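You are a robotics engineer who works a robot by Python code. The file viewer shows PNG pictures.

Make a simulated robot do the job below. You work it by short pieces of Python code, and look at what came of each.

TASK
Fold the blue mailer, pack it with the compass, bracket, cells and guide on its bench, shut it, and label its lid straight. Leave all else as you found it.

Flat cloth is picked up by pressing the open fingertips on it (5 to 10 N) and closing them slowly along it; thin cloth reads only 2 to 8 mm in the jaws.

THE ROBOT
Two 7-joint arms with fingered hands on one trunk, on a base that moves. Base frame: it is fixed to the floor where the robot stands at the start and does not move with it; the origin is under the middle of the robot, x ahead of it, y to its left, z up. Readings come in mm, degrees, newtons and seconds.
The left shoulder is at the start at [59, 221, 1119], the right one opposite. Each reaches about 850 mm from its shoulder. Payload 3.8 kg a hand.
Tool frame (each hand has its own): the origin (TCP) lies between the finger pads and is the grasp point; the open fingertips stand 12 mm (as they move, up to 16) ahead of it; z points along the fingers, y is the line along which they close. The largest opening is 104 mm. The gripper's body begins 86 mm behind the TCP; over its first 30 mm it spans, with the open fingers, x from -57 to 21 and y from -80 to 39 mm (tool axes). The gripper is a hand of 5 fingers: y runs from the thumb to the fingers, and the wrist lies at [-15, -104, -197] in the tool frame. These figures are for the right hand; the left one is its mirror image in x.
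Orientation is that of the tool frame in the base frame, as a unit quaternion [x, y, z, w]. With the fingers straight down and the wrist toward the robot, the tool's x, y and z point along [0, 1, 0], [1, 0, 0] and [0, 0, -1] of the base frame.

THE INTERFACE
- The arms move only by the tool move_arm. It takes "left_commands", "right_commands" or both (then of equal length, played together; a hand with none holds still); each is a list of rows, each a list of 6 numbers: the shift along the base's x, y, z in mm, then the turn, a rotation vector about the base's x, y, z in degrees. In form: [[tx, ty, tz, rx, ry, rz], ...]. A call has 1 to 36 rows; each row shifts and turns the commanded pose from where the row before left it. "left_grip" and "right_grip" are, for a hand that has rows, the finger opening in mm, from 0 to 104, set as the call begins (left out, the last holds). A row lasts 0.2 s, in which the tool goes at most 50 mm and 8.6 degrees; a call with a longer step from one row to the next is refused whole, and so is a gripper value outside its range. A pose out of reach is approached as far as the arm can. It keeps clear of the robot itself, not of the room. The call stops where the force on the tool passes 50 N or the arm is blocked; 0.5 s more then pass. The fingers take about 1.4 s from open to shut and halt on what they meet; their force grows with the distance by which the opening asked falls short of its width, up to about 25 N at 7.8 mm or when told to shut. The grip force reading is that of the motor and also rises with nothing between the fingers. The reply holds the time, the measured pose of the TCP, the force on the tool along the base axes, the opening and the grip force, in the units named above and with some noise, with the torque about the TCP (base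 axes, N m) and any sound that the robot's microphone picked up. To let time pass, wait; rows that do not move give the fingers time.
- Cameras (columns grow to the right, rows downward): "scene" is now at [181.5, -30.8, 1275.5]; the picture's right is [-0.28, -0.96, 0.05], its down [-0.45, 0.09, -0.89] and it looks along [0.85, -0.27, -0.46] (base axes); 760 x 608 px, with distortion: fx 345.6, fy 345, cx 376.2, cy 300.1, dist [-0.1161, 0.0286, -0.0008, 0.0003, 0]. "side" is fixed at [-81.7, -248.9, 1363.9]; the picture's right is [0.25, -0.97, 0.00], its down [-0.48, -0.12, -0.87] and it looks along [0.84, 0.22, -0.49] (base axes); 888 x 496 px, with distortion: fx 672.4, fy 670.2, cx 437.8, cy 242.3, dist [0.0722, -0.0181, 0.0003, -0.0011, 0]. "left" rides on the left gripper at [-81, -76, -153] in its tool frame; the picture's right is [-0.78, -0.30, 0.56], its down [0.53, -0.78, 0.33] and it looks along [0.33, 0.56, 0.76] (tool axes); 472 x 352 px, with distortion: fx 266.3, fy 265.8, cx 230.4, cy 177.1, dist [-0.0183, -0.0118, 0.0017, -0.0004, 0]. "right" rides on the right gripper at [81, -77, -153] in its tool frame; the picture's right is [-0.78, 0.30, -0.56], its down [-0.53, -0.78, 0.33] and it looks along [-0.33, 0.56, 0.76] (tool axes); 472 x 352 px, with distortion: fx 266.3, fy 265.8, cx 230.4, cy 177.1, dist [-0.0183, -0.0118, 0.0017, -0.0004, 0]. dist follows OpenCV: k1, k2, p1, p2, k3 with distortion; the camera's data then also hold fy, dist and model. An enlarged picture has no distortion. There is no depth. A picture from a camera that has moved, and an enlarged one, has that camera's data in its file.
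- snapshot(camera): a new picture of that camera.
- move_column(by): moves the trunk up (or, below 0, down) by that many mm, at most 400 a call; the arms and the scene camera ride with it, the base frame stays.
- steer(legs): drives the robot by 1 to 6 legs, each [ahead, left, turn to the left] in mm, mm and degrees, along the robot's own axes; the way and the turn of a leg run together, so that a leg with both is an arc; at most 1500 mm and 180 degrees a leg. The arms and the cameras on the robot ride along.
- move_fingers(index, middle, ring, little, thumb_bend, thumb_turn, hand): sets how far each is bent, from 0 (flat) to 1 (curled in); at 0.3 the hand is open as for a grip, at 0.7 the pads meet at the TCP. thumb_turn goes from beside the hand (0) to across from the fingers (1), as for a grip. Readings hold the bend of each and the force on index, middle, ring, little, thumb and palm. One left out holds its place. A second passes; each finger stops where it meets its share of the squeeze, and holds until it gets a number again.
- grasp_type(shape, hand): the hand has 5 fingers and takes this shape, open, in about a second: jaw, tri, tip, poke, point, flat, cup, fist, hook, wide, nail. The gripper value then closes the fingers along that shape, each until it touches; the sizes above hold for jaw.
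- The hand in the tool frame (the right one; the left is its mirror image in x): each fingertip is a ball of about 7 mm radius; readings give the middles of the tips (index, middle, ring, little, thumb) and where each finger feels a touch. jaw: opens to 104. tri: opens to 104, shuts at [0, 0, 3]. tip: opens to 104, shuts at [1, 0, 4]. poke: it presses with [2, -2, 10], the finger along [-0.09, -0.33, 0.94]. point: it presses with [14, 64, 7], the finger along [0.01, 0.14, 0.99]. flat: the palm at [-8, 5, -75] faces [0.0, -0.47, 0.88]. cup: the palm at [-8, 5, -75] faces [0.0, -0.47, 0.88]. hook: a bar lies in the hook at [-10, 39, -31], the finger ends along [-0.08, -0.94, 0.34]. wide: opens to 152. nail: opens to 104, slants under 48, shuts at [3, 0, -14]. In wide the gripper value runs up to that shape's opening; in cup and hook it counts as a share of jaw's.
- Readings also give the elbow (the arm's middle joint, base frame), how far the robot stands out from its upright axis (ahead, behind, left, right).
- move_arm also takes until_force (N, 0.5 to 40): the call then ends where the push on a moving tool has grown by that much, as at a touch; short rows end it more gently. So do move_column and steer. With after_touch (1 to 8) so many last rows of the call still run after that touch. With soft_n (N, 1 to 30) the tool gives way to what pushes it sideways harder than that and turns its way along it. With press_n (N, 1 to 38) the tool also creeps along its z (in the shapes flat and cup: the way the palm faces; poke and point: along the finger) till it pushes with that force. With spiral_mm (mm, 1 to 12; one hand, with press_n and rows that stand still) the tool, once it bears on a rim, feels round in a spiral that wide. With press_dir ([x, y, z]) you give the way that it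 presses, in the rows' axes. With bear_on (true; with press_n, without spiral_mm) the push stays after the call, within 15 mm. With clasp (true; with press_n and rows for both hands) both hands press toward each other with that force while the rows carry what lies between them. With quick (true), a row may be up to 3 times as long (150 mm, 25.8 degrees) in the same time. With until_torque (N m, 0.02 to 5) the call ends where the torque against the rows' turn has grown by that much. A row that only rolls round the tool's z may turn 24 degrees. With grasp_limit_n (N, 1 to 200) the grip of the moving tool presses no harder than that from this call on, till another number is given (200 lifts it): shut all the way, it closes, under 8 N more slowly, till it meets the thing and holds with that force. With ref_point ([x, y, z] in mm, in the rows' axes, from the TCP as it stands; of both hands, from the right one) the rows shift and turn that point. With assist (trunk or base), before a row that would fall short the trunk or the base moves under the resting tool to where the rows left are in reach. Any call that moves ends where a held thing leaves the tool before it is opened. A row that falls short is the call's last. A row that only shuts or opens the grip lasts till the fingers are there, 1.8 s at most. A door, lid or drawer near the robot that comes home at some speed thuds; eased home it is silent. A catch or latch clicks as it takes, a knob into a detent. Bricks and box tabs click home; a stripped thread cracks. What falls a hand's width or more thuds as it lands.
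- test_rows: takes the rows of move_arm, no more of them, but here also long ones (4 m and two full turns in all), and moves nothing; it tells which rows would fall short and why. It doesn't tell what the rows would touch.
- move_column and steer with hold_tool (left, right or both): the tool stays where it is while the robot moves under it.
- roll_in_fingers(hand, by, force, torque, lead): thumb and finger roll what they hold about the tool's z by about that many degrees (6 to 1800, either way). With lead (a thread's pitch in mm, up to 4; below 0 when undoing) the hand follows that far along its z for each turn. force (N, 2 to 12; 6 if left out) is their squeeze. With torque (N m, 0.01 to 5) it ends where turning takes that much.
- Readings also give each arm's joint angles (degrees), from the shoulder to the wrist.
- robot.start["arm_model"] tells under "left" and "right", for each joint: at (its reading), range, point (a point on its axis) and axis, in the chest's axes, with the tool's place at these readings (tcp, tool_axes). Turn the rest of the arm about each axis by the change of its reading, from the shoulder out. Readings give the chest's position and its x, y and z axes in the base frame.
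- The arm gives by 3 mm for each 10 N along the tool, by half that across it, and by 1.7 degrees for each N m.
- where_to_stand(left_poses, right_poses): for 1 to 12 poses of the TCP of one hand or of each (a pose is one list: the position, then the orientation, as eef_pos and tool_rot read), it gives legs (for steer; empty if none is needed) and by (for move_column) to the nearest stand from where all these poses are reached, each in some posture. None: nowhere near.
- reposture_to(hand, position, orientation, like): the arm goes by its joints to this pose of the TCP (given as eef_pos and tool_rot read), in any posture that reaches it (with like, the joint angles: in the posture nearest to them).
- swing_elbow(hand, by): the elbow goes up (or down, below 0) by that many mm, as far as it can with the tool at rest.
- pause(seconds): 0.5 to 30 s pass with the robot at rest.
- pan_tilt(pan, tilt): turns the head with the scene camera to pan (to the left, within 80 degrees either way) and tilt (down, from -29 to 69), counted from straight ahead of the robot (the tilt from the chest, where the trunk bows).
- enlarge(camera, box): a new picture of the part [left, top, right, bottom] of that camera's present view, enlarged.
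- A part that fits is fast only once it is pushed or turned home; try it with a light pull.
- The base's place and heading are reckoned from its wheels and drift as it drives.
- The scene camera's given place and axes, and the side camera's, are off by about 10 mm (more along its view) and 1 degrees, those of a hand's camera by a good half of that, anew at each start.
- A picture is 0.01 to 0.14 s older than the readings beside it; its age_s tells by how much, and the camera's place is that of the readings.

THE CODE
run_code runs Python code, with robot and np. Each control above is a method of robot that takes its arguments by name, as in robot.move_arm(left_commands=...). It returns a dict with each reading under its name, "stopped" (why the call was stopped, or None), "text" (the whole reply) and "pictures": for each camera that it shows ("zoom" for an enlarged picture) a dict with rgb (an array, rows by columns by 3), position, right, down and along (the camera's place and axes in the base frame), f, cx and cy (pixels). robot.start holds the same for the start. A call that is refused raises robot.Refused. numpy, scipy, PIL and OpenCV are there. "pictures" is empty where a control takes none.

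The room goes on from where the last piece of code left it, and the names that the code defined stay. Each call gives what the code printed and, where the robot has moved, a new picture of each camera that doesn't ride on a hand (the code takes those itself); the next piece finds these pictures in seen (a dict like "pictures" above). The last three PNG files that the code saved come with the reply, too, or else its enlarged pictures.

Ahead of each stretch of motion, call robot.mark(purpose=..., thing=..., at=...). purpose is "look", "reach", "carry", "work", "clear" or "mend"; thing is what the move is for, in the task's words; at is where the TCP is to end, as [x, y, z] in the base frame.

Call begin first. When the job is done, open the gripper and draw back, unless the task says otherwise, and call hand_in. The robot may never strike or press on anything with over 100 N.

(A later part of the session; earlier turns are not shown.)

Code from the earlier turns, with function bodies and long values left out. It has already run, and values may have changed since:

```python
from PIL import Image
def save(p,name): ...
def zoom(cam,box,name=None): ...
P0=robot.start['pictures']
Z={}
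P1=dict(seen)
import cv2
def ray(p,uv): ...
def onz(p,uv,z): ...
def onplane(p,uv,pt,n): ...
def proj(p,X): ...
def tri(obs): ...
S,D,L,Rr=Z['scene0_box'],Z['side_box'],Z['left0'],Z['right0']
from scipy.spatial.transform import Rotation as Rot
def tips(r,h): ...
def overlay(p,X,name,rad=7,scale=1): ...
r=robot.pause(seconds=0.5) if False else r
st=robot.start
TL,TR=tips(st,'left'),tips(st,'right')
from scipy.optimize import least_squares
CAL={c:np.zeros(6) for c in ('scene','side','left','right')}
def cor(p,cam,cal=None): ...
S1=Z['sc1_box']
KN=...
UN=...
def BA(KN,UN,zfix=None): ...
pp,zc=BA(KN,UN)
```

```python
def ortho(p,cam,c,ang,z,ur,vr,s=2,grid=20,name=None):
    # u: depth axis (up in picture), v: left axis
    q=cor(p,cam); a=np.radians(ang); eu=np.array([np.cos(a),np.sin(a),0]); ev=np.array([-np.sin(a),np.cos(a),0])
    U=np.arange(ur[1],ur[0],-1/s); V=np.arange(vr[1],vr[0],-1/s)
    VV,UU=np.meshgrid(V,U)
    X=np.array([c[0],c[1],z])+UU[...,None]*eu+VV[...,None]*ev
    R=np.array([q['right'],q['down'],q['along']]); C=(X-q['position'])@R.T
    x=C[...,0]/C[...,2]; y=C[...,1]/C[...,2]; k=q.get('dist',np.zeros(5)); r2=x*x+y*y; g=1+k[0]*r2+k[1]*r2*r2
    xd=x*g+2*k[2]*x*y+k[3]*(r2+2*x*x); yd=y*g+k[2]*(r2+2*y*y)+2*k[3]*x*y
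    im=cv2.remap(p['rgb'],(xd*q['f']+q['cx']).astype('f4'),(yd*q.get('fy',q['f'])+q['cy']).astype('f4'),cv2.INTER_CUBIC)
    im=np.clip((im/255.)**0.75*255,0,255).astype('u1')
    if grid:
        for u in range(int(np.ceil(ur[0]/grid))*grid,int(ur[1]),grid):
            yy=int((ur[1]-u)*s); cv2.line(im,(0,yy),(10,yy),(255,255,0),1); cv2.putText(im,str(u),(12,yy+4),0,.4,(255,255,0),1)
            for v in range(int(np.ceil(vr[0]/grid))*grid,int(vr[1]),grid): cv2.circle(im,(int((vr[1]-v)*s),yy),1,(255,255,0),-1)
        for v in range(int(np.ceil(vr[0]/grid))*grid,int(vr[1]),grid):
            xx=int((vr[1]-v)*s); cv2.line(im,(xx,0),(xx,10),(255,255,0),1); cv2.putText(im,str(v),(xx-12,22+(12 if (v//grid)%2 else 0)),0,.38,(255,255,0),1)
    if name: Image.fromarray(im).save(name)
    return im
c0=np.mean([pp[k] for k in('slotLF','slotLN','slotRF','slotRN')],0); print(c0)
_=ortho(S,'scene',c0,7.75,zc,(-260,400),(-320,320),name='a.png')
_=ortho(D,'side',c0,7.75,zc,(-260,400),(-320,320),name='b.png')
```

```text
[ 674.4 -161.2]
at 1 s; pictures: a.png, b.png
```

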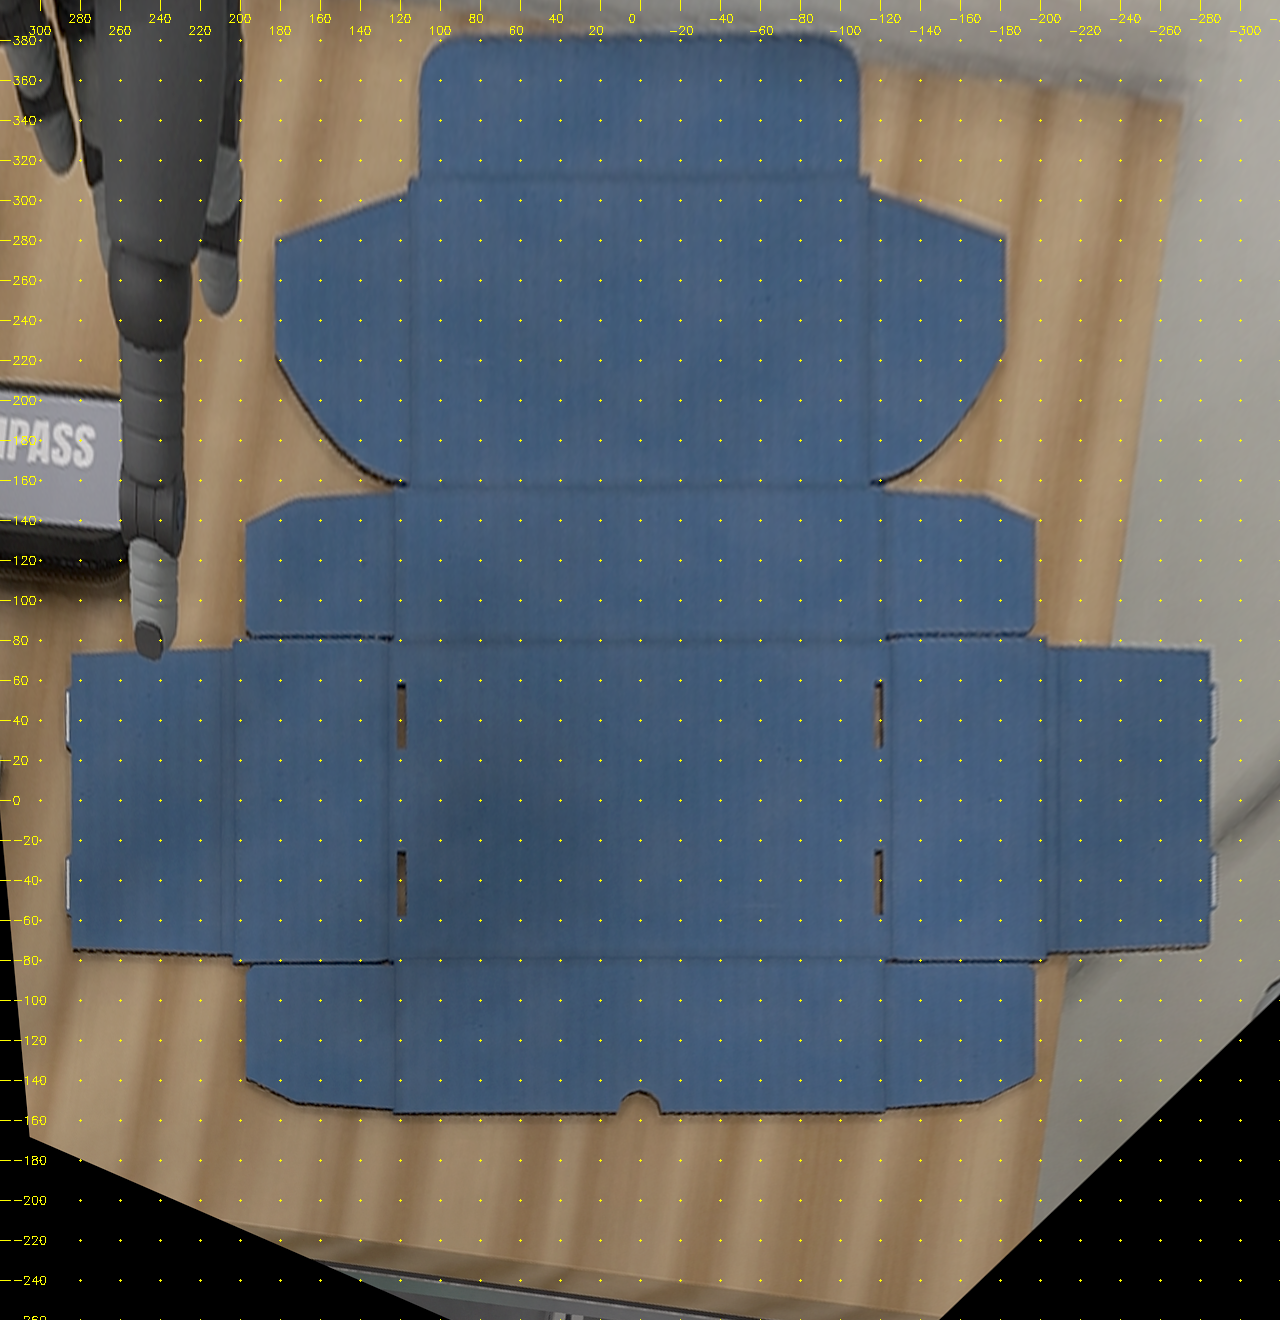

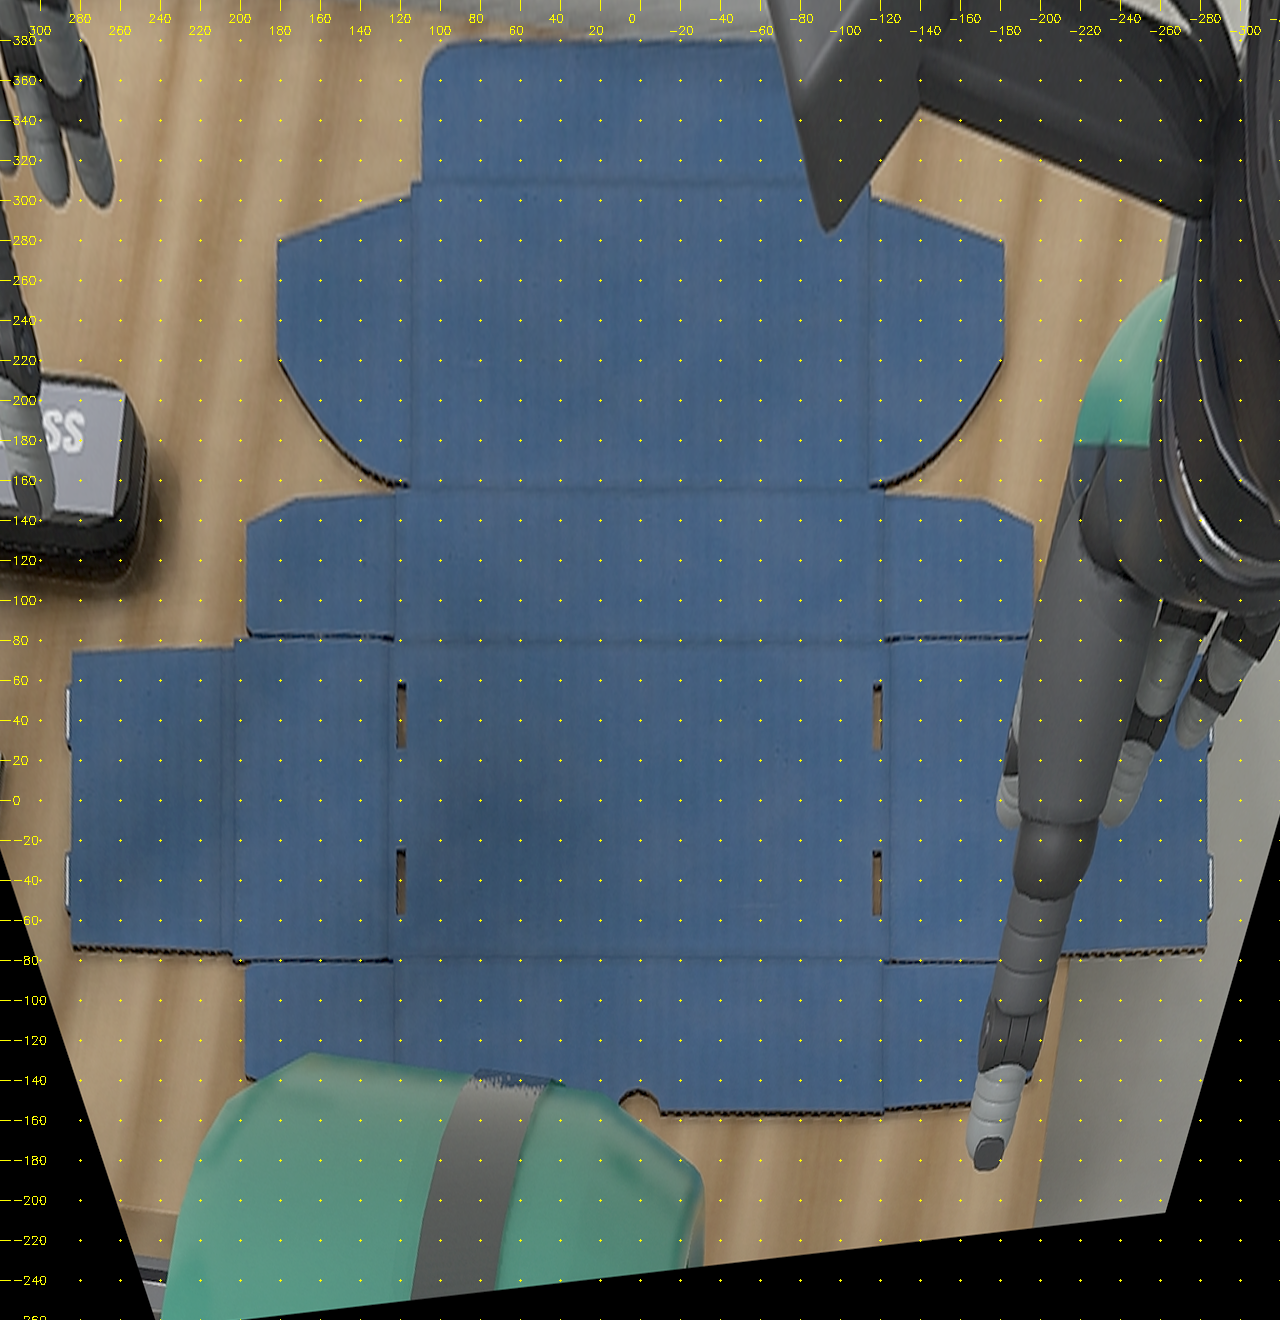

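```python
sc0,sc1,sd=cor(P0['scene'],'scene'),cor(P1['scene'],'scene'),cor(P0['side'],'side')
ZT=861
print('board bottom R',onz(sc1,(411,419),ZT),onz(sd,(221,341),ZT),onz(sc0,(135,533),ZT))
print('board bottom L',onz(sc1,(226,364),ZT))
print('foot back R',onz(sc1,(446,334),ZT),onz(sd,(291,259),ZT))
print('top R',tri([(sc1,(443,194)),(sd,(252,88))]))
b0=onz(sc1,(411,419),ZT);b1=onz(sc1,(226,364),ZT)
print('table', onz(sc0,[(541,452),(398,286),(0,590)],ZT), onz(sc1,[(147,346)],ZT))
print('compass',onz(sd,[(276,218),(355,221),(365,207),(290,198)],ZT+20))
print('bracket',onz(sd,[(270,182),(279,168)],ZT+4))
robot.mark(purpose='look',thing='room right of the bench',at=[396.3,-324.1,1024.5])
r=robot.pan_tilt(pan=-45,tilt=32)
```

```text
board bottom R [463.7 157.9 861. ] [465.6 158.9 861. ] [463.2 158.9 861. ]
board bottom L [456.9 498.9 861. ]
foot back R [657.4 159.9 861. ] [657.8 160.4 861. ]
top R (array([ 622. ,  161.3, 1121.9]), [1.2, 1.2])
table [[ 440.3 -382.5  861. ]
 [1054.7 -379.   861. ]
 [ 436.9  270.9  861. ]] [435.  701.5 861. ]
compass [[733.5 218.3 881. ]
 [754.1  98.4 881. ]
 [802.2  99.7 881. ]
 [802.5 227.8 881. ]]
bracket [[881.7 304.7 865. ]
 [941.3 316.7 865. ]]
at 3 s; pictures: scene, side
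```

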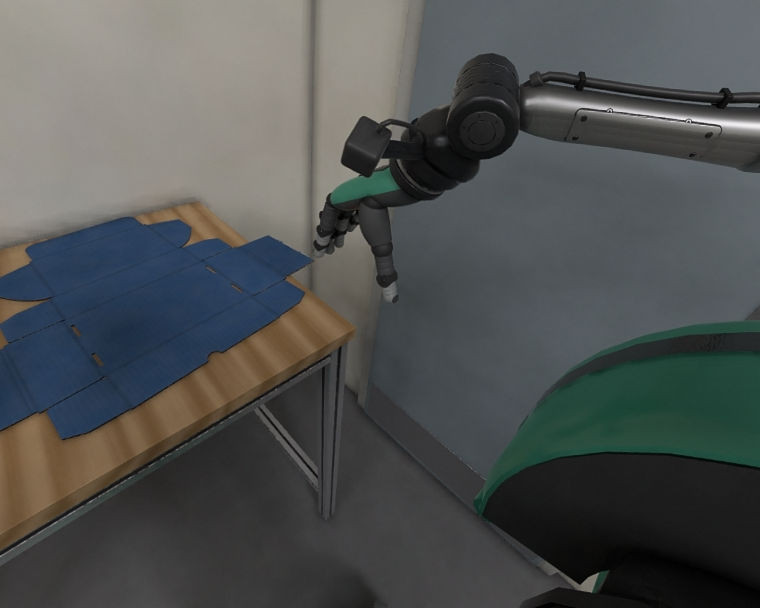

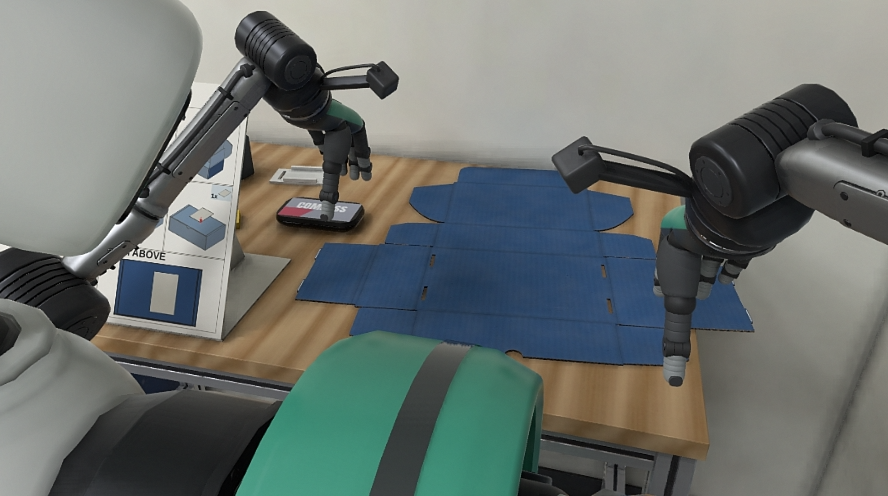

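```python
P2=dict(seen); sc2=cor(P2['scene'],'scene')
print('wall floor',onz(sc2,[(347,388),(362,408),(420,462),(475,512),(555,580)],0))
print('table',onz(sc2,[(355,329),(199,201)],ZT))
AM=robot.start['arm_model']
def chest(r): return np.array(r['chest position']),np.array(r['chest axes']).T
def fk(h,q,ch):
    m=AM[h]; R=np.eye(3); t=np.zeros(3); pts=[]; axs=[]
    for i in range(7):
        p=np.array(m['point'][i]); a=np.array(m['axis'][i]); a=a/np.linalg.norm(a)
        pts.append(R@p+t); axs.append(R@a)
        Ri=Rot.from_rotvec(a*np.radians(q[i]-m['at'][i])).as_matrix()
        t=t+R@(p-Ri@p); R=R@Ri
    c,C=ch
    return C@(R@np.array(m['tcp'])+t)+c, C@R@np.array(m['tool_axes']).T, np.array(pts)@C.T+c, np.array(axs)@C.T
for h in('left','right'):
    p,R,pts,axs=fk(h,r[h+'_joint angles'],chest(r)); print(p,r[h+'_eef_pos']); print(pts); print('in tool',(pts[5:]-p)@R, np.round(axs[6]@R*1000))
def ik(h,p,R,q0,ch,w=0.02):
    lo,hi=np.array(AM[h]['range']).T
    def f(q):
        pp_,RR,_,_=fk(h,q,ch)
        return np.r_[pp_-p,np.degrees(Rot.from_matrix(RR@R.T).as_rotvec())*3,w*(q-q0)]
    q0=np.array(q0,float)
    s=least_squares(f,np.clip(q0,lo+3.1,hi-3.1),bounds=(lo+3,hi-3))
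    return s.x,np.linalg.norm(s.fun[:3]),np.linalg.norm(s.fun[3:6])/3
t=robot.test_rows(left_commands=[[0,-100,-100,0,0,0]]); print(t)
```

```text
wall floor [[ 811.5 -761.2    0. ]
 [ 692.9 -740.1    0. ]
 [ 370.9 -738.7    0. ]
 [ 114.9 -737.5    0. ]
 [-194.6 -745.5    0. ]]
table [[ 439.1 -382.5  861. ]
 [1057.6 -386.4  861. ]]
[ 615.1   50.  1000.7] [615.6, 49.9, 1000.5]
[[  59.4  151.5 1119.2]
 [  59.4  220.5 1119.2]
 [ 134.3  231.7 1075.1]
 [ 323.3  241.3  992.3]
 [ 400.3  187.6 1047.8]
 [ 510.6   64.9 1197.9]
 [ 543.7   64.9 1154. ]]
in tool [[  15.  -104.5 -197.3]
 [  15.   -71.4 -153.3]] [   0. -602. -799.]
[ 396.4 -325.6 1023.6] [396.3, -324.1, 1024.5]
[[  59.4 -152.7 1119.1]
 [  59.4 -221.7 1119.1]
 [  32.3 -298.8 1150.8]
 [  -3.5 -484.9 1232.8]
 [ 100.9 -453.7 1238.1]
 [ 292.2 -340.5 1220.9]
 [ 325.2 -340.5 1176.9]]
in tool [[ -15.  -104.4 -197.2]
 [ -15.   -71.4 -153.3]] [ -0. 602. 799.]
{'stopped': None, 'text': 'every row is in reach\nleft fingertips at the last pose, as now bent (base frame): [[673.0, -56.0, 898.0], [674.0, -39.0, 897.0], [675.0, -22.0, 901.0], [672.0, -7.0, 920.0], [556.0, -50.0, 899.0]]', 'every row is in reach': '', 'left fingertips at the last pose, as now bent (base frame)': [[673.0, -56.0, 898.0], [674.0, -39.0, 897.0], [675.0, -22.0, 901.0], [672.0, -7.0, 920.0], [556.0, -50.0, 899.0]], 'pictures': {}}
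at 3 s; pictures: scene, side
```

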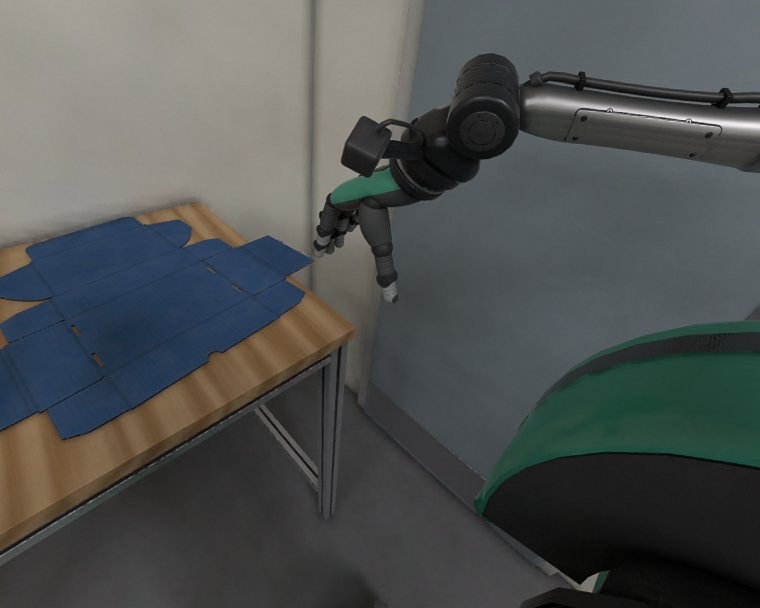

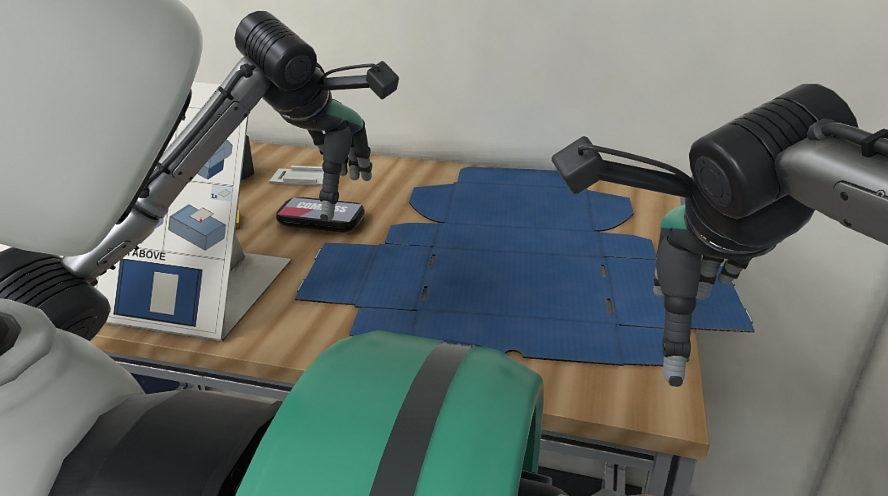

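```python
Z['sc2_hand']=zoom('scene',[295,150,455,310],'a.png')
Z['sc2_th']=zoom('scene',[300,215,420,310],'b.png')
Z['r_th']=zoom('right',[140,230,330,352],'c.png')
```

```text
at 3 s; pictures: a.png, b.png, c.png
```

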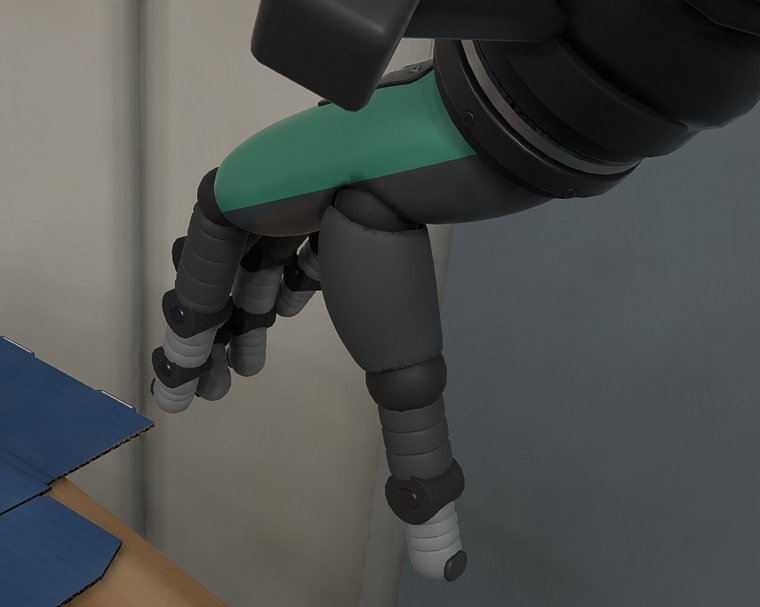

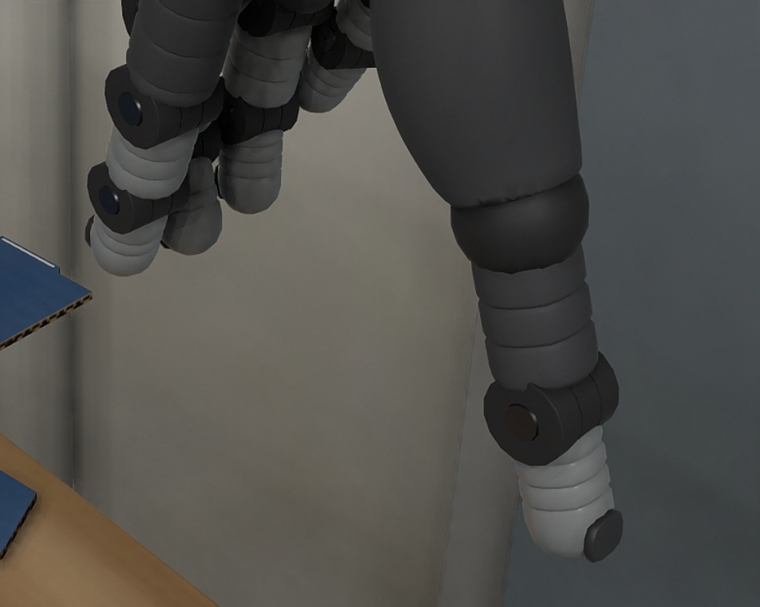

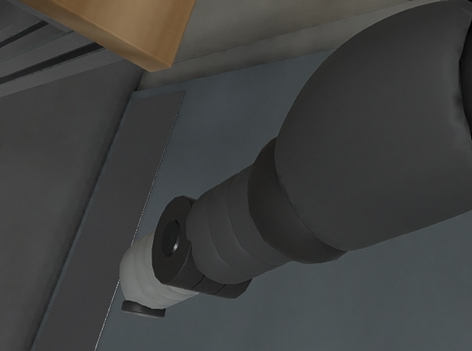

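```python
def pose(r,h): return np.array(r[h+'_eef_pos']),Rot.from_quat(r[h+'_tool_rot']).as_matrix()
p,R=pose(r,'right'); q=cor(Z['sc2_hand'],'scene')
def tl(uv,x): return (onplane(q,uv,p+R@[x,0,0],R[:,0])-p)@R
for n,uv,x in [('tip',(174,393),6.6),('DIP cap',(165,367),16),('PIP cap',(177,314),17),('MCP',(222,197),12),('th tip',(434,557),0),('thIP cap',(407,499),10),('thMCP',(406,378),0),('thCMC',(372,215),3),('back1',(300,110),5),('back2',(225,160),8),('flange low',(590,197),-5),('flange top',(436,50),10),('cam low',(358,110),80)]:
    print(n,tl(uv,x))
print((np.array(P0['right']['position'])-p)@R)
```

```text
tip [ 6.6 56.1  2.4]
DIP cap [ 16.   49.  -14.1]
PIP cap [ 17.   41.9 -36.6]
MCP [ 12.   28.3 -78.4]
th tip [  0.  -59.8   3.7]
thIP cap [ 10.  -54.4 -18.7]
thMCP [ -0.  -39.4 -47.6]
thCMC [  3.  -22.4 -90.1]
back1 [   5.     5.9 -109.4]
back2 [  8.   32.2 -87.2]
flange low [  -5.   -83.1 -115.7]
flange top [  10.   -43.1 -139.5]
cam low [  80.   -87.2 -150.9]
[  80.7  -76.9 -150.9]
at 3 s; pictures: none, as the robot has not moved
```

```python
R0=np.array([[0,1,0],[1,0,0],[0,0,-1.]]).T
def RX(a): return Rot.from_euler('x',a,degrees=True).as_matrix()
def RY(a): return Rot.from_euler('y',a,degrees=True).as_matrix()
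def RZ(a): return Rot.from_euler('z',a,degrees=True).as_matrix()
def ori(yaw=0,pitch=0,roll=0): return RZ(yaw)@RY(pitch)@RX(roll)@R0
def mir(h,v): v=np.array(v,float); return v*([-1,1,1] if h=='left' else 1)
def tcp(h,tip,R,off): return np.array(tip,float)-R@mir(h,off)
JAWI=[6,59,3]; FLATI=[8,106,-37]; POINT=[14,63,0]
B=np.array([487,-235,864.])
def bw(u,v,z): return B+[u,v,z]
key={'left':[('A0',[654,-140,874],ori(-30)),('A1',bw(-20,20,10),ori(-38)),('hold',bw(0,55,10),ori(-90)),
   ('wingL',tcp('left',bw(-60,190,-25),ori(-30),FLATI),ori(-30)),('rollL hi',bw(0,165,135),ori(-90)),('rollL',bw(0,122,30),ori(-90))],
 'right':[('bk0',tcp('right',bw(215,-165,-15),ori(-10,35,80),JAWI),ori(-10,35,80)),('bk60',tcp('right',bw(155,-125,113),ori(-10,20,80),JAWI),ori(-10,20,80)),('bk120',tcp('right',bw(20,-125,122),ori(-10,0,80),JAWI),ori(-10,0,80)),
  ('fr0',tcp('right',bw(-134,-60,-30),ori(55),FLATI),ori(55)),('fr120',tcp('right',bw(-60,-60,52),ori(55),FLATI),ori(55)),
  ('earB',tcp('right',bw(92,-187,50),ori(0,0,45),POINT),ori(0,0,45)),
  ('wing0',tcp('right',bw(-55,-190,-25),ori(45),FLATI),ori(45)),('roll hi',bw(0,-165,135),ori(90)),('roll',bw(0,-122,30),ori(90)),('holdR',bw(0,-55,10),ori(90))]}
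ch0=chest(r)
for d in [(0,0,0),(0,-80,0),(50,-80,0),(50,-80,60)]:
    print('stand',d); ch=(ch0[0]+d,ch0[1])
    for h in key:
        q=np.array(r[h+'_joint angles'])
        for n,p,R in key[h]:
            q,ep,er=ik(h,np.array(p,float),R,q,ch); pts=fk(h,q,ch)[2]
            print('  ',h[0],n,np.round(q),round(ep,1),round(er,1),'elb',np.round(pts[3]),'wr',np.round(pts[5]))
```

```text
stand (0, 0, 0)
   l A0 [ 73. -15. -41.  47.  23. -68.  11.] 0.0 0.0 elb [ 317.  126. 1014.] wr [ 571.  -75. 1071.]
   l A1 [ 55. -12. -55.  86.  17. -86.  27.] 0.0 0.0 elb [270. 134. 934.] wr [ 394. -139. 1071.]
   l hold [ 60. -10. -42.  73.  52. -86. -36.] 0.0 0.0 elb [291. 149. 954.] wr [ 502.  -76. 1071.]
   l wingL [  3.  13. -37. 140.  -0. -90.  11.] 0.0 0.0 elb [ 47. 270. 830.] wr [256.  80. 999.]
   l rollL hi [  63.   -9.  -22.   88.   51. -112.  -35.] 0.0 0.0 elb [304. 163. 967.] wr [ 502.   35. 1196.]
   l rollL [ 53.  -9. -30.  85.  45. -99. -41.] 0.0 0.0 elb [272. 160. 926.] wr [ 502.   -9. 1091.]
   r bk0 [ 70.  40. -27.  19. 107. -79.  20.] 0.2 0.1 elb [ 275. -398. 1027.] wr [ 543. -576.  954.]
   r bk60 [ 31.  57.  -1.  80. 113. -63.  39.] 0.0 0.0 elb [ 145. -466.  980.] wr [ 461. -532. 1046.]
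   r bk120 [ -4.  35.  39. 108. 110. -69.  23.] 0.0 0.0 elb [  27. -404.  891.] wr [ 311. -529. 1000.]
   r fr0 [-32.  39.  45. 124.  87. -83. -60.] 0.0 0.0 elb [ -69. -421.  947.] wr [ 251. -481.  994.]
   r fr120 [-20.  57.  41. 118.  95. -83. -48.] 0.0 0.0 elb [   9. -478.  985.] wr [ 325. -481. 1076.]
   r earB [ 19.  55.  16.  81.  97. -76.  -1.] 0.0 0.0 elb [ 112. -465.  963.] wr [ 412. -582. 1033.]
   r wing0 [-14.  47.  42.  97.  86. -87. -63.] 0.0 0.0 elb [   7. -450.  942.] wr [ 299. -590.  999.]
   r roll hi [  68.   61.  -27.   74.  104. -112.  -74.] 0.0 0.0 elb [ 204. -470. 1060.] wr [ 502. -504. 1196.]
   r roll [ 52.  62. -28.  83. 104. -97. -76.] 0.0 0.0 elb [ 180. -472. 1025.] wr [ 502. -462. 1091.]
   r holdR [ 50.  58. -30.  91. 101. -91. -69.] 0.0 0.0 elb [ 186. -462. 1008.] wr [ 502. -395. 1071.]
stand (0, -80, 0)
   l A0 [ 66.  -2. -39.  64.  27. -74.   8.] 0.0 0.0 elb [315. 110. 978.] wr [ 571.  -75. 1071.]
   l A1 [ 50.  -0. -51. 102.  21. -90.  23.] 0.0 0.0 elb [263. 117. 909.] wr [ 394. -139. 1071.]
   l hold [ 55.   1. -39.  86.  57. -91. -37.] 0.0 0.0 elb [284. 128. 931.] wr [ 502.  -76. 1071.]
   l wingL [  5.  30. -25. 141.  23. -87.  13.] 15.6 4.6 elb [ 66. 278. 860.] wr [286.  76. 999.]
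   l rollL hi [  62.    6.  -22.   95.   65. -112.  -34.] 0.0 0.0 elb [307. 160. 962.] wr [ 502.   35. 1196.]
   l rollL [  52.    6.  -30.   94.   58. -100.  -40.] 0.0 0.0 elb [273. 154. 919.] wr [ 502.   -9. 1091.]
   r bk0 [ 54.  48. -33.  54. 116. -62.  37.] 0.0 0.0 elb [ 223. -507.  987.] wr [ 543. -576.  954.]
   r bk60 [ 35.  68. -22.  94. 124. -43.  43.] 0.0 0.0 elb [ 134. -569. 1024.] wr [ 461. -532. 1046.]
   r bk120 [-15.  40.  32. 121. 112. -50.  26.] 0.0 0.0 elb [  -6. -503.  916.] wr [ 311. -529. 1000.]
   r fr0 [-43.  47.  40. 136.  84. -67. -47.] 0.0 0.0 elb [ -75. -528.  989.] wr [ 251. -481.  994.]
   r fr120 [-31.  67.  41. 129.  96. -68. -35.] 0.0 0.0 elb [  14. -578. 1031.] wr [ 325. -481. 1076.]
   r earB [  9.  62.  10.  96. 102. -60.   9.] 0.0 0.0 elb [  86. -562.  987.] wr [ 412. -582. 1033.]
   r wing0 [-25.  49.  39. 113.  87. -76. -52.] 0.0 0.0 elb [ -23. -535.  961.] wr [ 299. -590.  999.]
   r roll hi [-46. 112.  58.  86. 138. -82. -77.] 0.0 0.0 elb [ 178. -563. 1182.] wr [ 502. -504. 1196.]
   r roll [-56. 114.  55.  93. 137. -66. -80.] 0.0 0.0 elb [ 195. -558. 1161.] wr [ 502. -462. 1091.]
   r holdR [-59. 120.  55.  97. 136. -56. -74.] 0.0 0.0 elb [ 223. -541. 1165.] wr [ 502. -395. 1071.]
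stand (50, -80, 0)
   l A0 [ 60.   3. -42.  81.  26. -80.  15.] 0.0 0.0 elb [348. 134. 948.] wr [ 571.  -75. 1071.]
   l A1 [ 48.   2. -56. 111.  19. -94.  29.] 0.0 0.0 elb [302. 125. 898.] wr [ 394. -139. 1071.]
   l hold [ 51.   5. -42.  98.  57. -92. -30.] 0.0 0.0 elb [317. 146. 912.] wr [ 502.  -76. 1071.]
   l wingL [ 38.  56. -58. 141.  39. -77.  41.] 37.0 12.1 elb [210. 368. 963.] wr [332.  63. 997.]
   l rollL hi [ 69.  27. -41. 108.  86. -95. -22.] 0.0 0.0 elb [ 353.  254. 1001.] wr [ 502.   34. 1196.]
   l rollL [ 60.  24. -49. 106.  75. -84. -26.] 0.0 0.0 elb [333. 241. 958.] wr [ 502.   -9. 1091.]
   r bk0 [ 42.  59. -32.  71. 124. -56.  39.] 0.0 0.0 elb [ 218. -544.  993.] wr [ 543. -576.  954.]
   r bk60 [  8.  69.   4. 105. 121. -43.  46.] 0.0 0.0 elb [ 136. -574. 1014.] wr [ 461. -532. 1046.]
   r bk120 [-25.  34.  40. 128. 114. -53.  23.] 0.0 0.0 elb [  -4. -483.  918.] wr [ 311. -529. 1000.]
   r fr0 [-53.  38.  47. 141.  87. -67. -54.] 1.8 0.8 elb [ -75. -498. 1004.] wr [ 254. -484.  992.]
   r fr120 [-42.  57.  53. 137.  95. -71. -37.] 0.0 0.0 elb [  10. -559. 1019.] wr [ 325. -481. 1076.]
   r earB [-35.  74.  39. 106. 121. -46.   2.] 0.0 0.0 elb [  83. -588. 1060.] wr [ 412. -582. 1033.]
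   r wing0 [-53.  52.  54. 119.  99. -63. -56.] 0.0 0.0 elb [ -25. -547. 1032.] wr [ 299. -590.  999.]
   r roll hi [-48. 101.  67.  99. 132. -84. -70.] 0.0 0.0 elb [ 185. -583. 1152.] wr [ 502. -504. 1196.]
   r roll [-58. 103.  61. 105. 128. -67. -73.] 0.0 0.0 elb [ 199. -581. 1140.] wr [ 502. -462. 1091.]
   r holdR [-61. 110.  60. 110. 127. -57. -66.] 0.0 0.0 elb [ 232. -567. 1146.] wr [ 502. -395. 1071.]
stand (50, -80, 60)
   l A0 [ 55.   3. -44.  78.  25. -73.  15.] 0.0 0.0 elb [333. 138. 989.] wr [ 571.  -75. 1071.]
   l A1 [ 42.   4. -58. 108.  14. -86.  28.] 0.0 0.0 elb [276. 138. 938.] wr [ 394. -139. 1071.]
   l hold [ 47.   8. -46.  96.  55. -84. -34.] 0.0 0.0 elb [301. 159. 957.] wr [ 502.  -76. 1071.]
   l wingL [-10.  38. -29. 141.  12. -69.  17.] 20.6 3.4 elb [ 53. 309. 945.] wr [282.  76. 989.]
   l rollL hi [  50.   13.  -27.  110.   66. -106.  -31.] 0.0 0.0 elb [315. 192. 976.] wr [ 502.   34. 1196.]
   l rollL [ 41.  12. -35. 104.  57. -93. -38.] 0.0 0.0 elb [280. 185. 944.] wr [ 502.   -9. 1091.]
   r bk0 [ 40.  52. -31.  63. 123. -56.  31.] 0.0 0.0 elb [ 226. -524. 1027.] wr [ 543. -576.  954.]
   r bk60 [  7.  67.  -3. 101. 126. -39.  35.] 0.0 0.0 elb [ 134. -570. 1063.] wr [ 461. -532. 1046.]
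   r bk120 [-29.  36.  33. 122. 121. -49.   9.] 0.0 0.0 elb [ -15. -485.  986.] wr [ 311. -529. 1000.]
   r fr0 [-57.  43.  37. 135.  83. -54. -58.] 0.0 0.0 elb [ -65. -515. 1079.] wr [ 251. -481.  994.]
   r fr120 [-47.  58.  44. 134.  90. -61. -42.] 0.0 0.0 elb [   6. -560. 1085.] wr [ 325. -481. 1076.]
   r earB [-17.  66.  20. 102. 113. -48.  -1.] 0.0 0.0 elb [  84. -573. 1070.] wr [ 412. -582. 1033.]
   r wing0 [-45.  50.  41. 114.  94. -60. -61.] 0.0 0.0 elb [ -20. -538. 1061.] wr [ 299. -590.  999.]
   r roll hi [-45. 101.  54. 101. 131. -76. -76.] 0.0 0.0 elb [ 183. -584. 1209.] wr [ 502. -504. 1196.]
   r roll [-58. 106.  50. 103. 131. -58. -81.] 0.0 0.0 elb [ 213. -575. 1201.] wr [ 502. -462. 1091.]
   r holdR [-61. 115.  50. 107. 130. -48. -74.] 0.0 0.0 elb [ 250. -558. 1207.] wr [ 502. -395. 1071.]
at 3 s; pictures: none, as the robot has not moved
```

```python
from scipy.interpolate import PchipInterpolator, CubicSpline
CMD={}; LAST={'r':r}
def sync(r,hs=('left','right')):
    LAST['r']=r
    for h in hs: CMD[h]=pose(r,h)
def brief(r,hs=('left','right')):
    print('t',r['clock'],'stopped:',r['stopped'])
    for h in hs:
        print(' ',h,r[h+'_eef_pos'],'F',r[h+'_ft_force'],'M',r[h+'_moment'],'gap',r[h+'_finger_gap'],'gf',r[h+'_grasp_force'],'ff',r[h+'_finger forces'],'elb',np.round(r[h+'_elbow']))
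    known=set(robot.start.keys())
    ex={k:v for k,v in r.items() if k not in known}
    if ex: print('  extra',ex)
def path(h,wps,v=35,w=7,n=None,off=None,start=None,ease=True):
    # wps: (point,R); point is where the tool point `off` goes
    p0,Rs=start or CMD[h]; o=np.zeros(3) if off is None else mir(h,off)
    P=[p0+Rs@o]+[np.array(a[0],float) for a in wps]; RR=[Rs]
    for a in wps: RR.append(RR[-1] if a[1] is None else a[1])
    Rm=RR[len(RR)//2]
    rv=[Rot.from_matrix(x@Rm.T).as_rotvec() for x in RR]
    s=[0]
    for i in range(1,len(P)):
        s.append(s[-1]+max(np.linalg.norm(P[i]-P[i-1])/v,np.degrees(Rot.from_matrix(RR[i]@RR[i-1].T).magnitude())/w,1e-3))
    f=PchipInterpolator(s,np.c_[np.array(P),np.array(rv)])
    ss=np.linspace(0,s[-1],400); Y=f(ss); Q=Rot.from_rotvec(Y[:,3:])*Rot.from_matrix(Rm); T=Y[:,:3]-Q.apply(o)
    dl=np.maximum(np.maximum(np.linalg.norm(np.diff(Y[:,:3],axis=0),axis=1)/v,np.linalg.norm(np.diff(T,axis=0),axis=1)/max(v,44)),np.degrees((Q[1:]*Q[:-1].inv()).magnitude())/w)+1e-9
    Lc=np.r_[0,np.cumsum(dl)]
    if n is None: n=max(1,int(np.ceil(Lc[-1]+(1.4 if ease and Lc[-1]>1.5 else 0))))
    wt=np.ones(n)
    if ease and n>=4: wt[0]=wt[-1]=.45; wt[1]=wt[-2]=.85
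    tt=np.cumsum(wt)/wt.sum()*Lc[-1]
    Y=f(np.interp(tt,Lc,ss)); Q=Rot.from_rotvec(Y[:,3:])*Rot.from_matrix(Rm)
    return [(Y[i,:3]-Q[i].apply(o),Q[i].as_matrix()) for i in range(n)]
def rows(h,poses,start=None):
    p,R=start or CMD[h]; out=[]
    for p1,R1 in poses:
        out.append([float(x) for x in np.r_[p1-p,np.degrees(Rot.from_matrix(R1@R.T).as_rotvec())]]); p,R=p1,R1
    return out
def pad(a,b):
    n=max(len(a),len(b)); return a+[a[-1]]*(n-len(a)),b+[b[-1]]*(n-len(b))
def test(left=None,right=None):
    if left and right: left,right=pad(left,right)
    kw={h+'_commands':rows(h,x) for h,x in(('left',left),('right',right)) if x}
    print(len(left or right),'rows:',robot.test_rows(**kw)['text'])
def go(left=None,right=None,quiet=False,**kw):
    if left and right: left,right=pad(left,right)
    d={h:x for h,x in(('left',left),('right',right)) if x}
    r=robot.move_arm(**{h+'_commands':rows(h,x) for h,x in d.items()},**kw); LAST['r']=r
    for h,x in d.items():
        e=np.linalg.norm(np.array(r[h+'_eef_pos'])-x[-1][0])
        if r['stopped'] or 'press_n' in kw or 'soft_n' in kw or e>8: CMD[h]=pose(r,h)
        else: CMD[h]=x[-1]
        if e>3 and not quiet: print(h,'off by',np.array(r[h+'_eef_pos'])-x[-1][0])
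    if not quiet: brief(r)
    return r
def mark(purpose,thing,at): robot.mark(purpose=purpose,thing=thing,at=[float(round(a,1)) for a in at])
mark('reach','blue mailer',[615.6,-30,1000.5])
r=robot.steer(legs=[[0,-80,0]]); brief(r); print(r['robot x, y, heading'])
r=robot.pan_tilt(pan=-14,tilt=33); sync(r)
```

```text
t 4.8 stopped: None
  left [614.9, -30.5, 1001.2] F [0.2, -0.4, 0.8] M [0.06, 0.01, 0.02] gap 103.6 gf 0.0 ff [0.0, 0.0, 0.1, 0.1, 0.0, 0.0] elb [323. 163. 995.]
  right [396.8, -404.1, 1023.1] F [-0.3, 0.4, 0.6] M [0.03, -0.01, -0.02] gap 103.6 gf 0.1 ff [0.1, 0.0, 0.1, 0.0, 0.0, 0.1] elb [  -5. -565. 1235.]
[1.7, -81.0, -0.1]
at 6 s; pictures: scene, side
```

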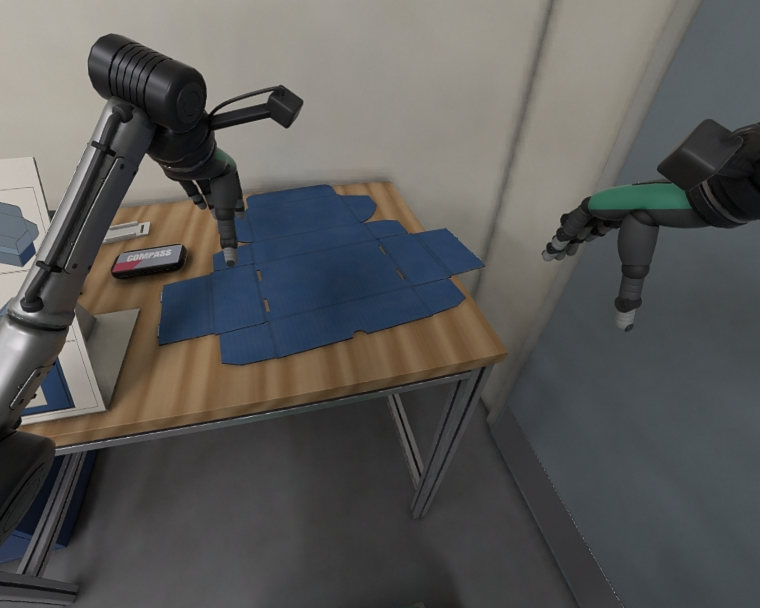

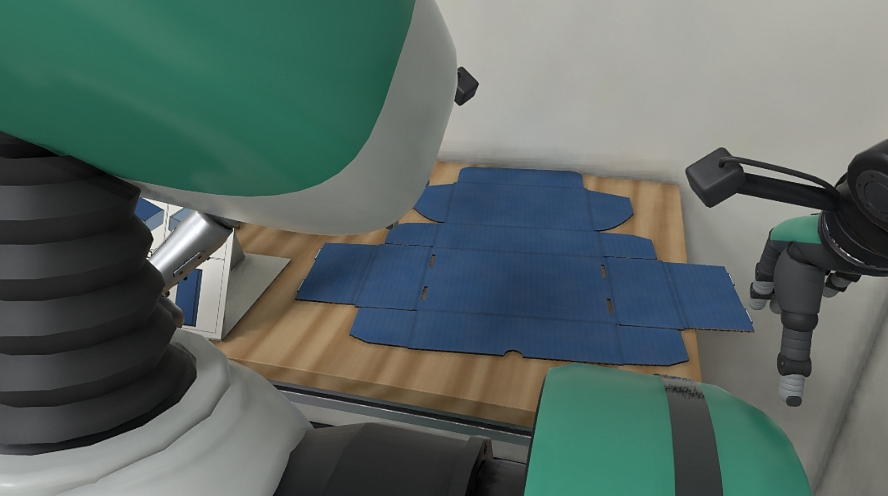

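```python
HU,HV,HW=79.,125.5,77.
def Hrot(pt,ax,a):
    R=Rot.from_rotvec(np.array(ax,float)*np.radians(a)).as_matrix(); T=np.eye(4); T[:3,:3]=R; T[:3,3]=np.array(pt,float)-R@np.array(pt,float); return T
ANG0=dict(front=0,back=0,lid=0,tuck=0,efl=0,efr=0,ebl=0,ebr=0,wl=0,wr=0,sl=0,sr=0,il=0,ir=0)
def panels(B,yaw,A):
    a=dict(ANG0); a.update(A); W=np.eye(4); W[:3,:3]=RZ(yaw); W[:3,3]=B; hz=-1.5
    out={}
    def add(n,T,poly): 
        P=np.c_[np.array(poly,float),np.zeros(len(poly)),np.ones(len(poly))]; out[n]=((P@T.T)[:,:3],T)
    add('base',W,[(-HU,-HV),(HU,-HV),(HU,HV),(-HU,HV)])
    Tf=W@Hrot([-HU,0,hz],[0,1,0],a['front']); Tb=W@Hrot([HU,0,hz],[0,-1,0],a['back'])
    add('front',Tf,[(-HU,-122.5),(-156,-122.5),(-156,-11),(-146,0),(-156,11),(-156,122.5),(-HU,122.5)]); add('back',Tb,[(HU,-122.5),(156,-122.5),(156,122.5),(HU,122.5)])
    Tl=Tb@Hrot([156,0,hz],[0,-1,0],a['lid']); add('lid',Tl,[(156,-114.5),(309.5,-114.5),(309.5,114.5),(156,114.5)])
    add('tuck',Tl@Hrot([309.5,0,hz],[0,-1,0],a['tuck']),[(309.5,-110),(360,-110),(374,-104),(380,-90),(380,90),(374,104),(360,110),(309.5,110)])
    for s,c in((1,'l'),(-1,'r')):
        ear=[(82,122.5),(82,197),(139,197),(151,172),(154,122.5)]
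        add('ef'+c,Tf@Hrot([0,s*122.5,hz],[s,0,0],a['ef'+c]),[(-u,s*v) for u,v in ear]); add('eb'+c,Tb@Hrot([0,s*122.5,hz],[s,0,0],a['eb'+c]),[(u,s*v) for u,v in ear])
        add('w'+c,Tl@Hrot([0,s*114.5,hz],[s,0,0],a['w'+c]),[(u,s*v) for u,v in[(158,114.5),(163,132),(176,150),(197,168),(222,182),(280,182),(303,114.5)]])
        Ts=W@Hrot([0,s*HV,hz],[s,0,0],a['s'+c]); add('s'+c,Ts,[(-80,s*HV),(-80,s*203),(80,s*203),(80,s*HV)])
        Ti=Ts@Hrot([0,s*203,hz],[s,0,0],a['i'+c]/2)@Hrot([0,s*209.5,hz],[s,0,0],a['i'+c]/2); add('i'+c,Ti,[(-76,s*209.5),(-74,s*284),(74,s*284),(76,s*209.5)])
        for k in(1,-1): add('slot'+c+str(k),W,[(k*26,s*117),(k*58,s*117),(k*58,s*121),(k*26,s*121)])
    return out
def show(p,cam,B,yaw,A,name,scale=1,only=None,pts=None):
    q=cor(p,cam); im=p['rgb'].copy()
    if scale!=1: im=cv2.resize(im,None,fx=scale,fy=scale,interpolation=cv2.INTER_CUBIC)
    im=np.clip((im/255.)**0.8*255,0,255).astype('u1')
    if B is not None:
      for n,(P,T) in panels(B,yaw,A).items():
        if only and n not in only: continue
        PP=np.concatenate([np.linspace(P[i],P[(i+1)%len(P)],6) for i in range(len(P))])
        if np.min((PP-q['position'])@q['along'])<15: continue
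        uv=(proj(q,PP)+.5)*scale-.5
        if np.abs(uv).max()<8000: cv2.polylines(im,[np.round(uv*8).astype('i4')],True,(255,255,0),1,cv2.LINE_AA,3)
    if pts is not None:
        for x in np.array(pts).reshape(-1,3):
            u=proj(q,x)*scale; d=(x-q['position'])@q['along']
            if d>10 and np.abs(u).max()<5000: cv2.circle(im,(int(u[0]),int(u[1])),max(1,int(7*q['f']/d*scale)),(255,0,0),1,cv2.LINE_AA)
    Image.fromarray(im).save(name)
Bc=np.r_[c0,864.]; yawc=7.75
z1=zoom('scene',[140,160,500,390]); show(z1,'scene',Bc,yawc,{},'a.png',1.5,pts=tips(r,'left'))
z2=zoom('side',[280,140,860,420]); show(z2,'side',Bc,yawc,{},'b.png',1.5,pts=tips(r,'right'))
```

```text
at 6 s; pictures: a.png, b.png
```

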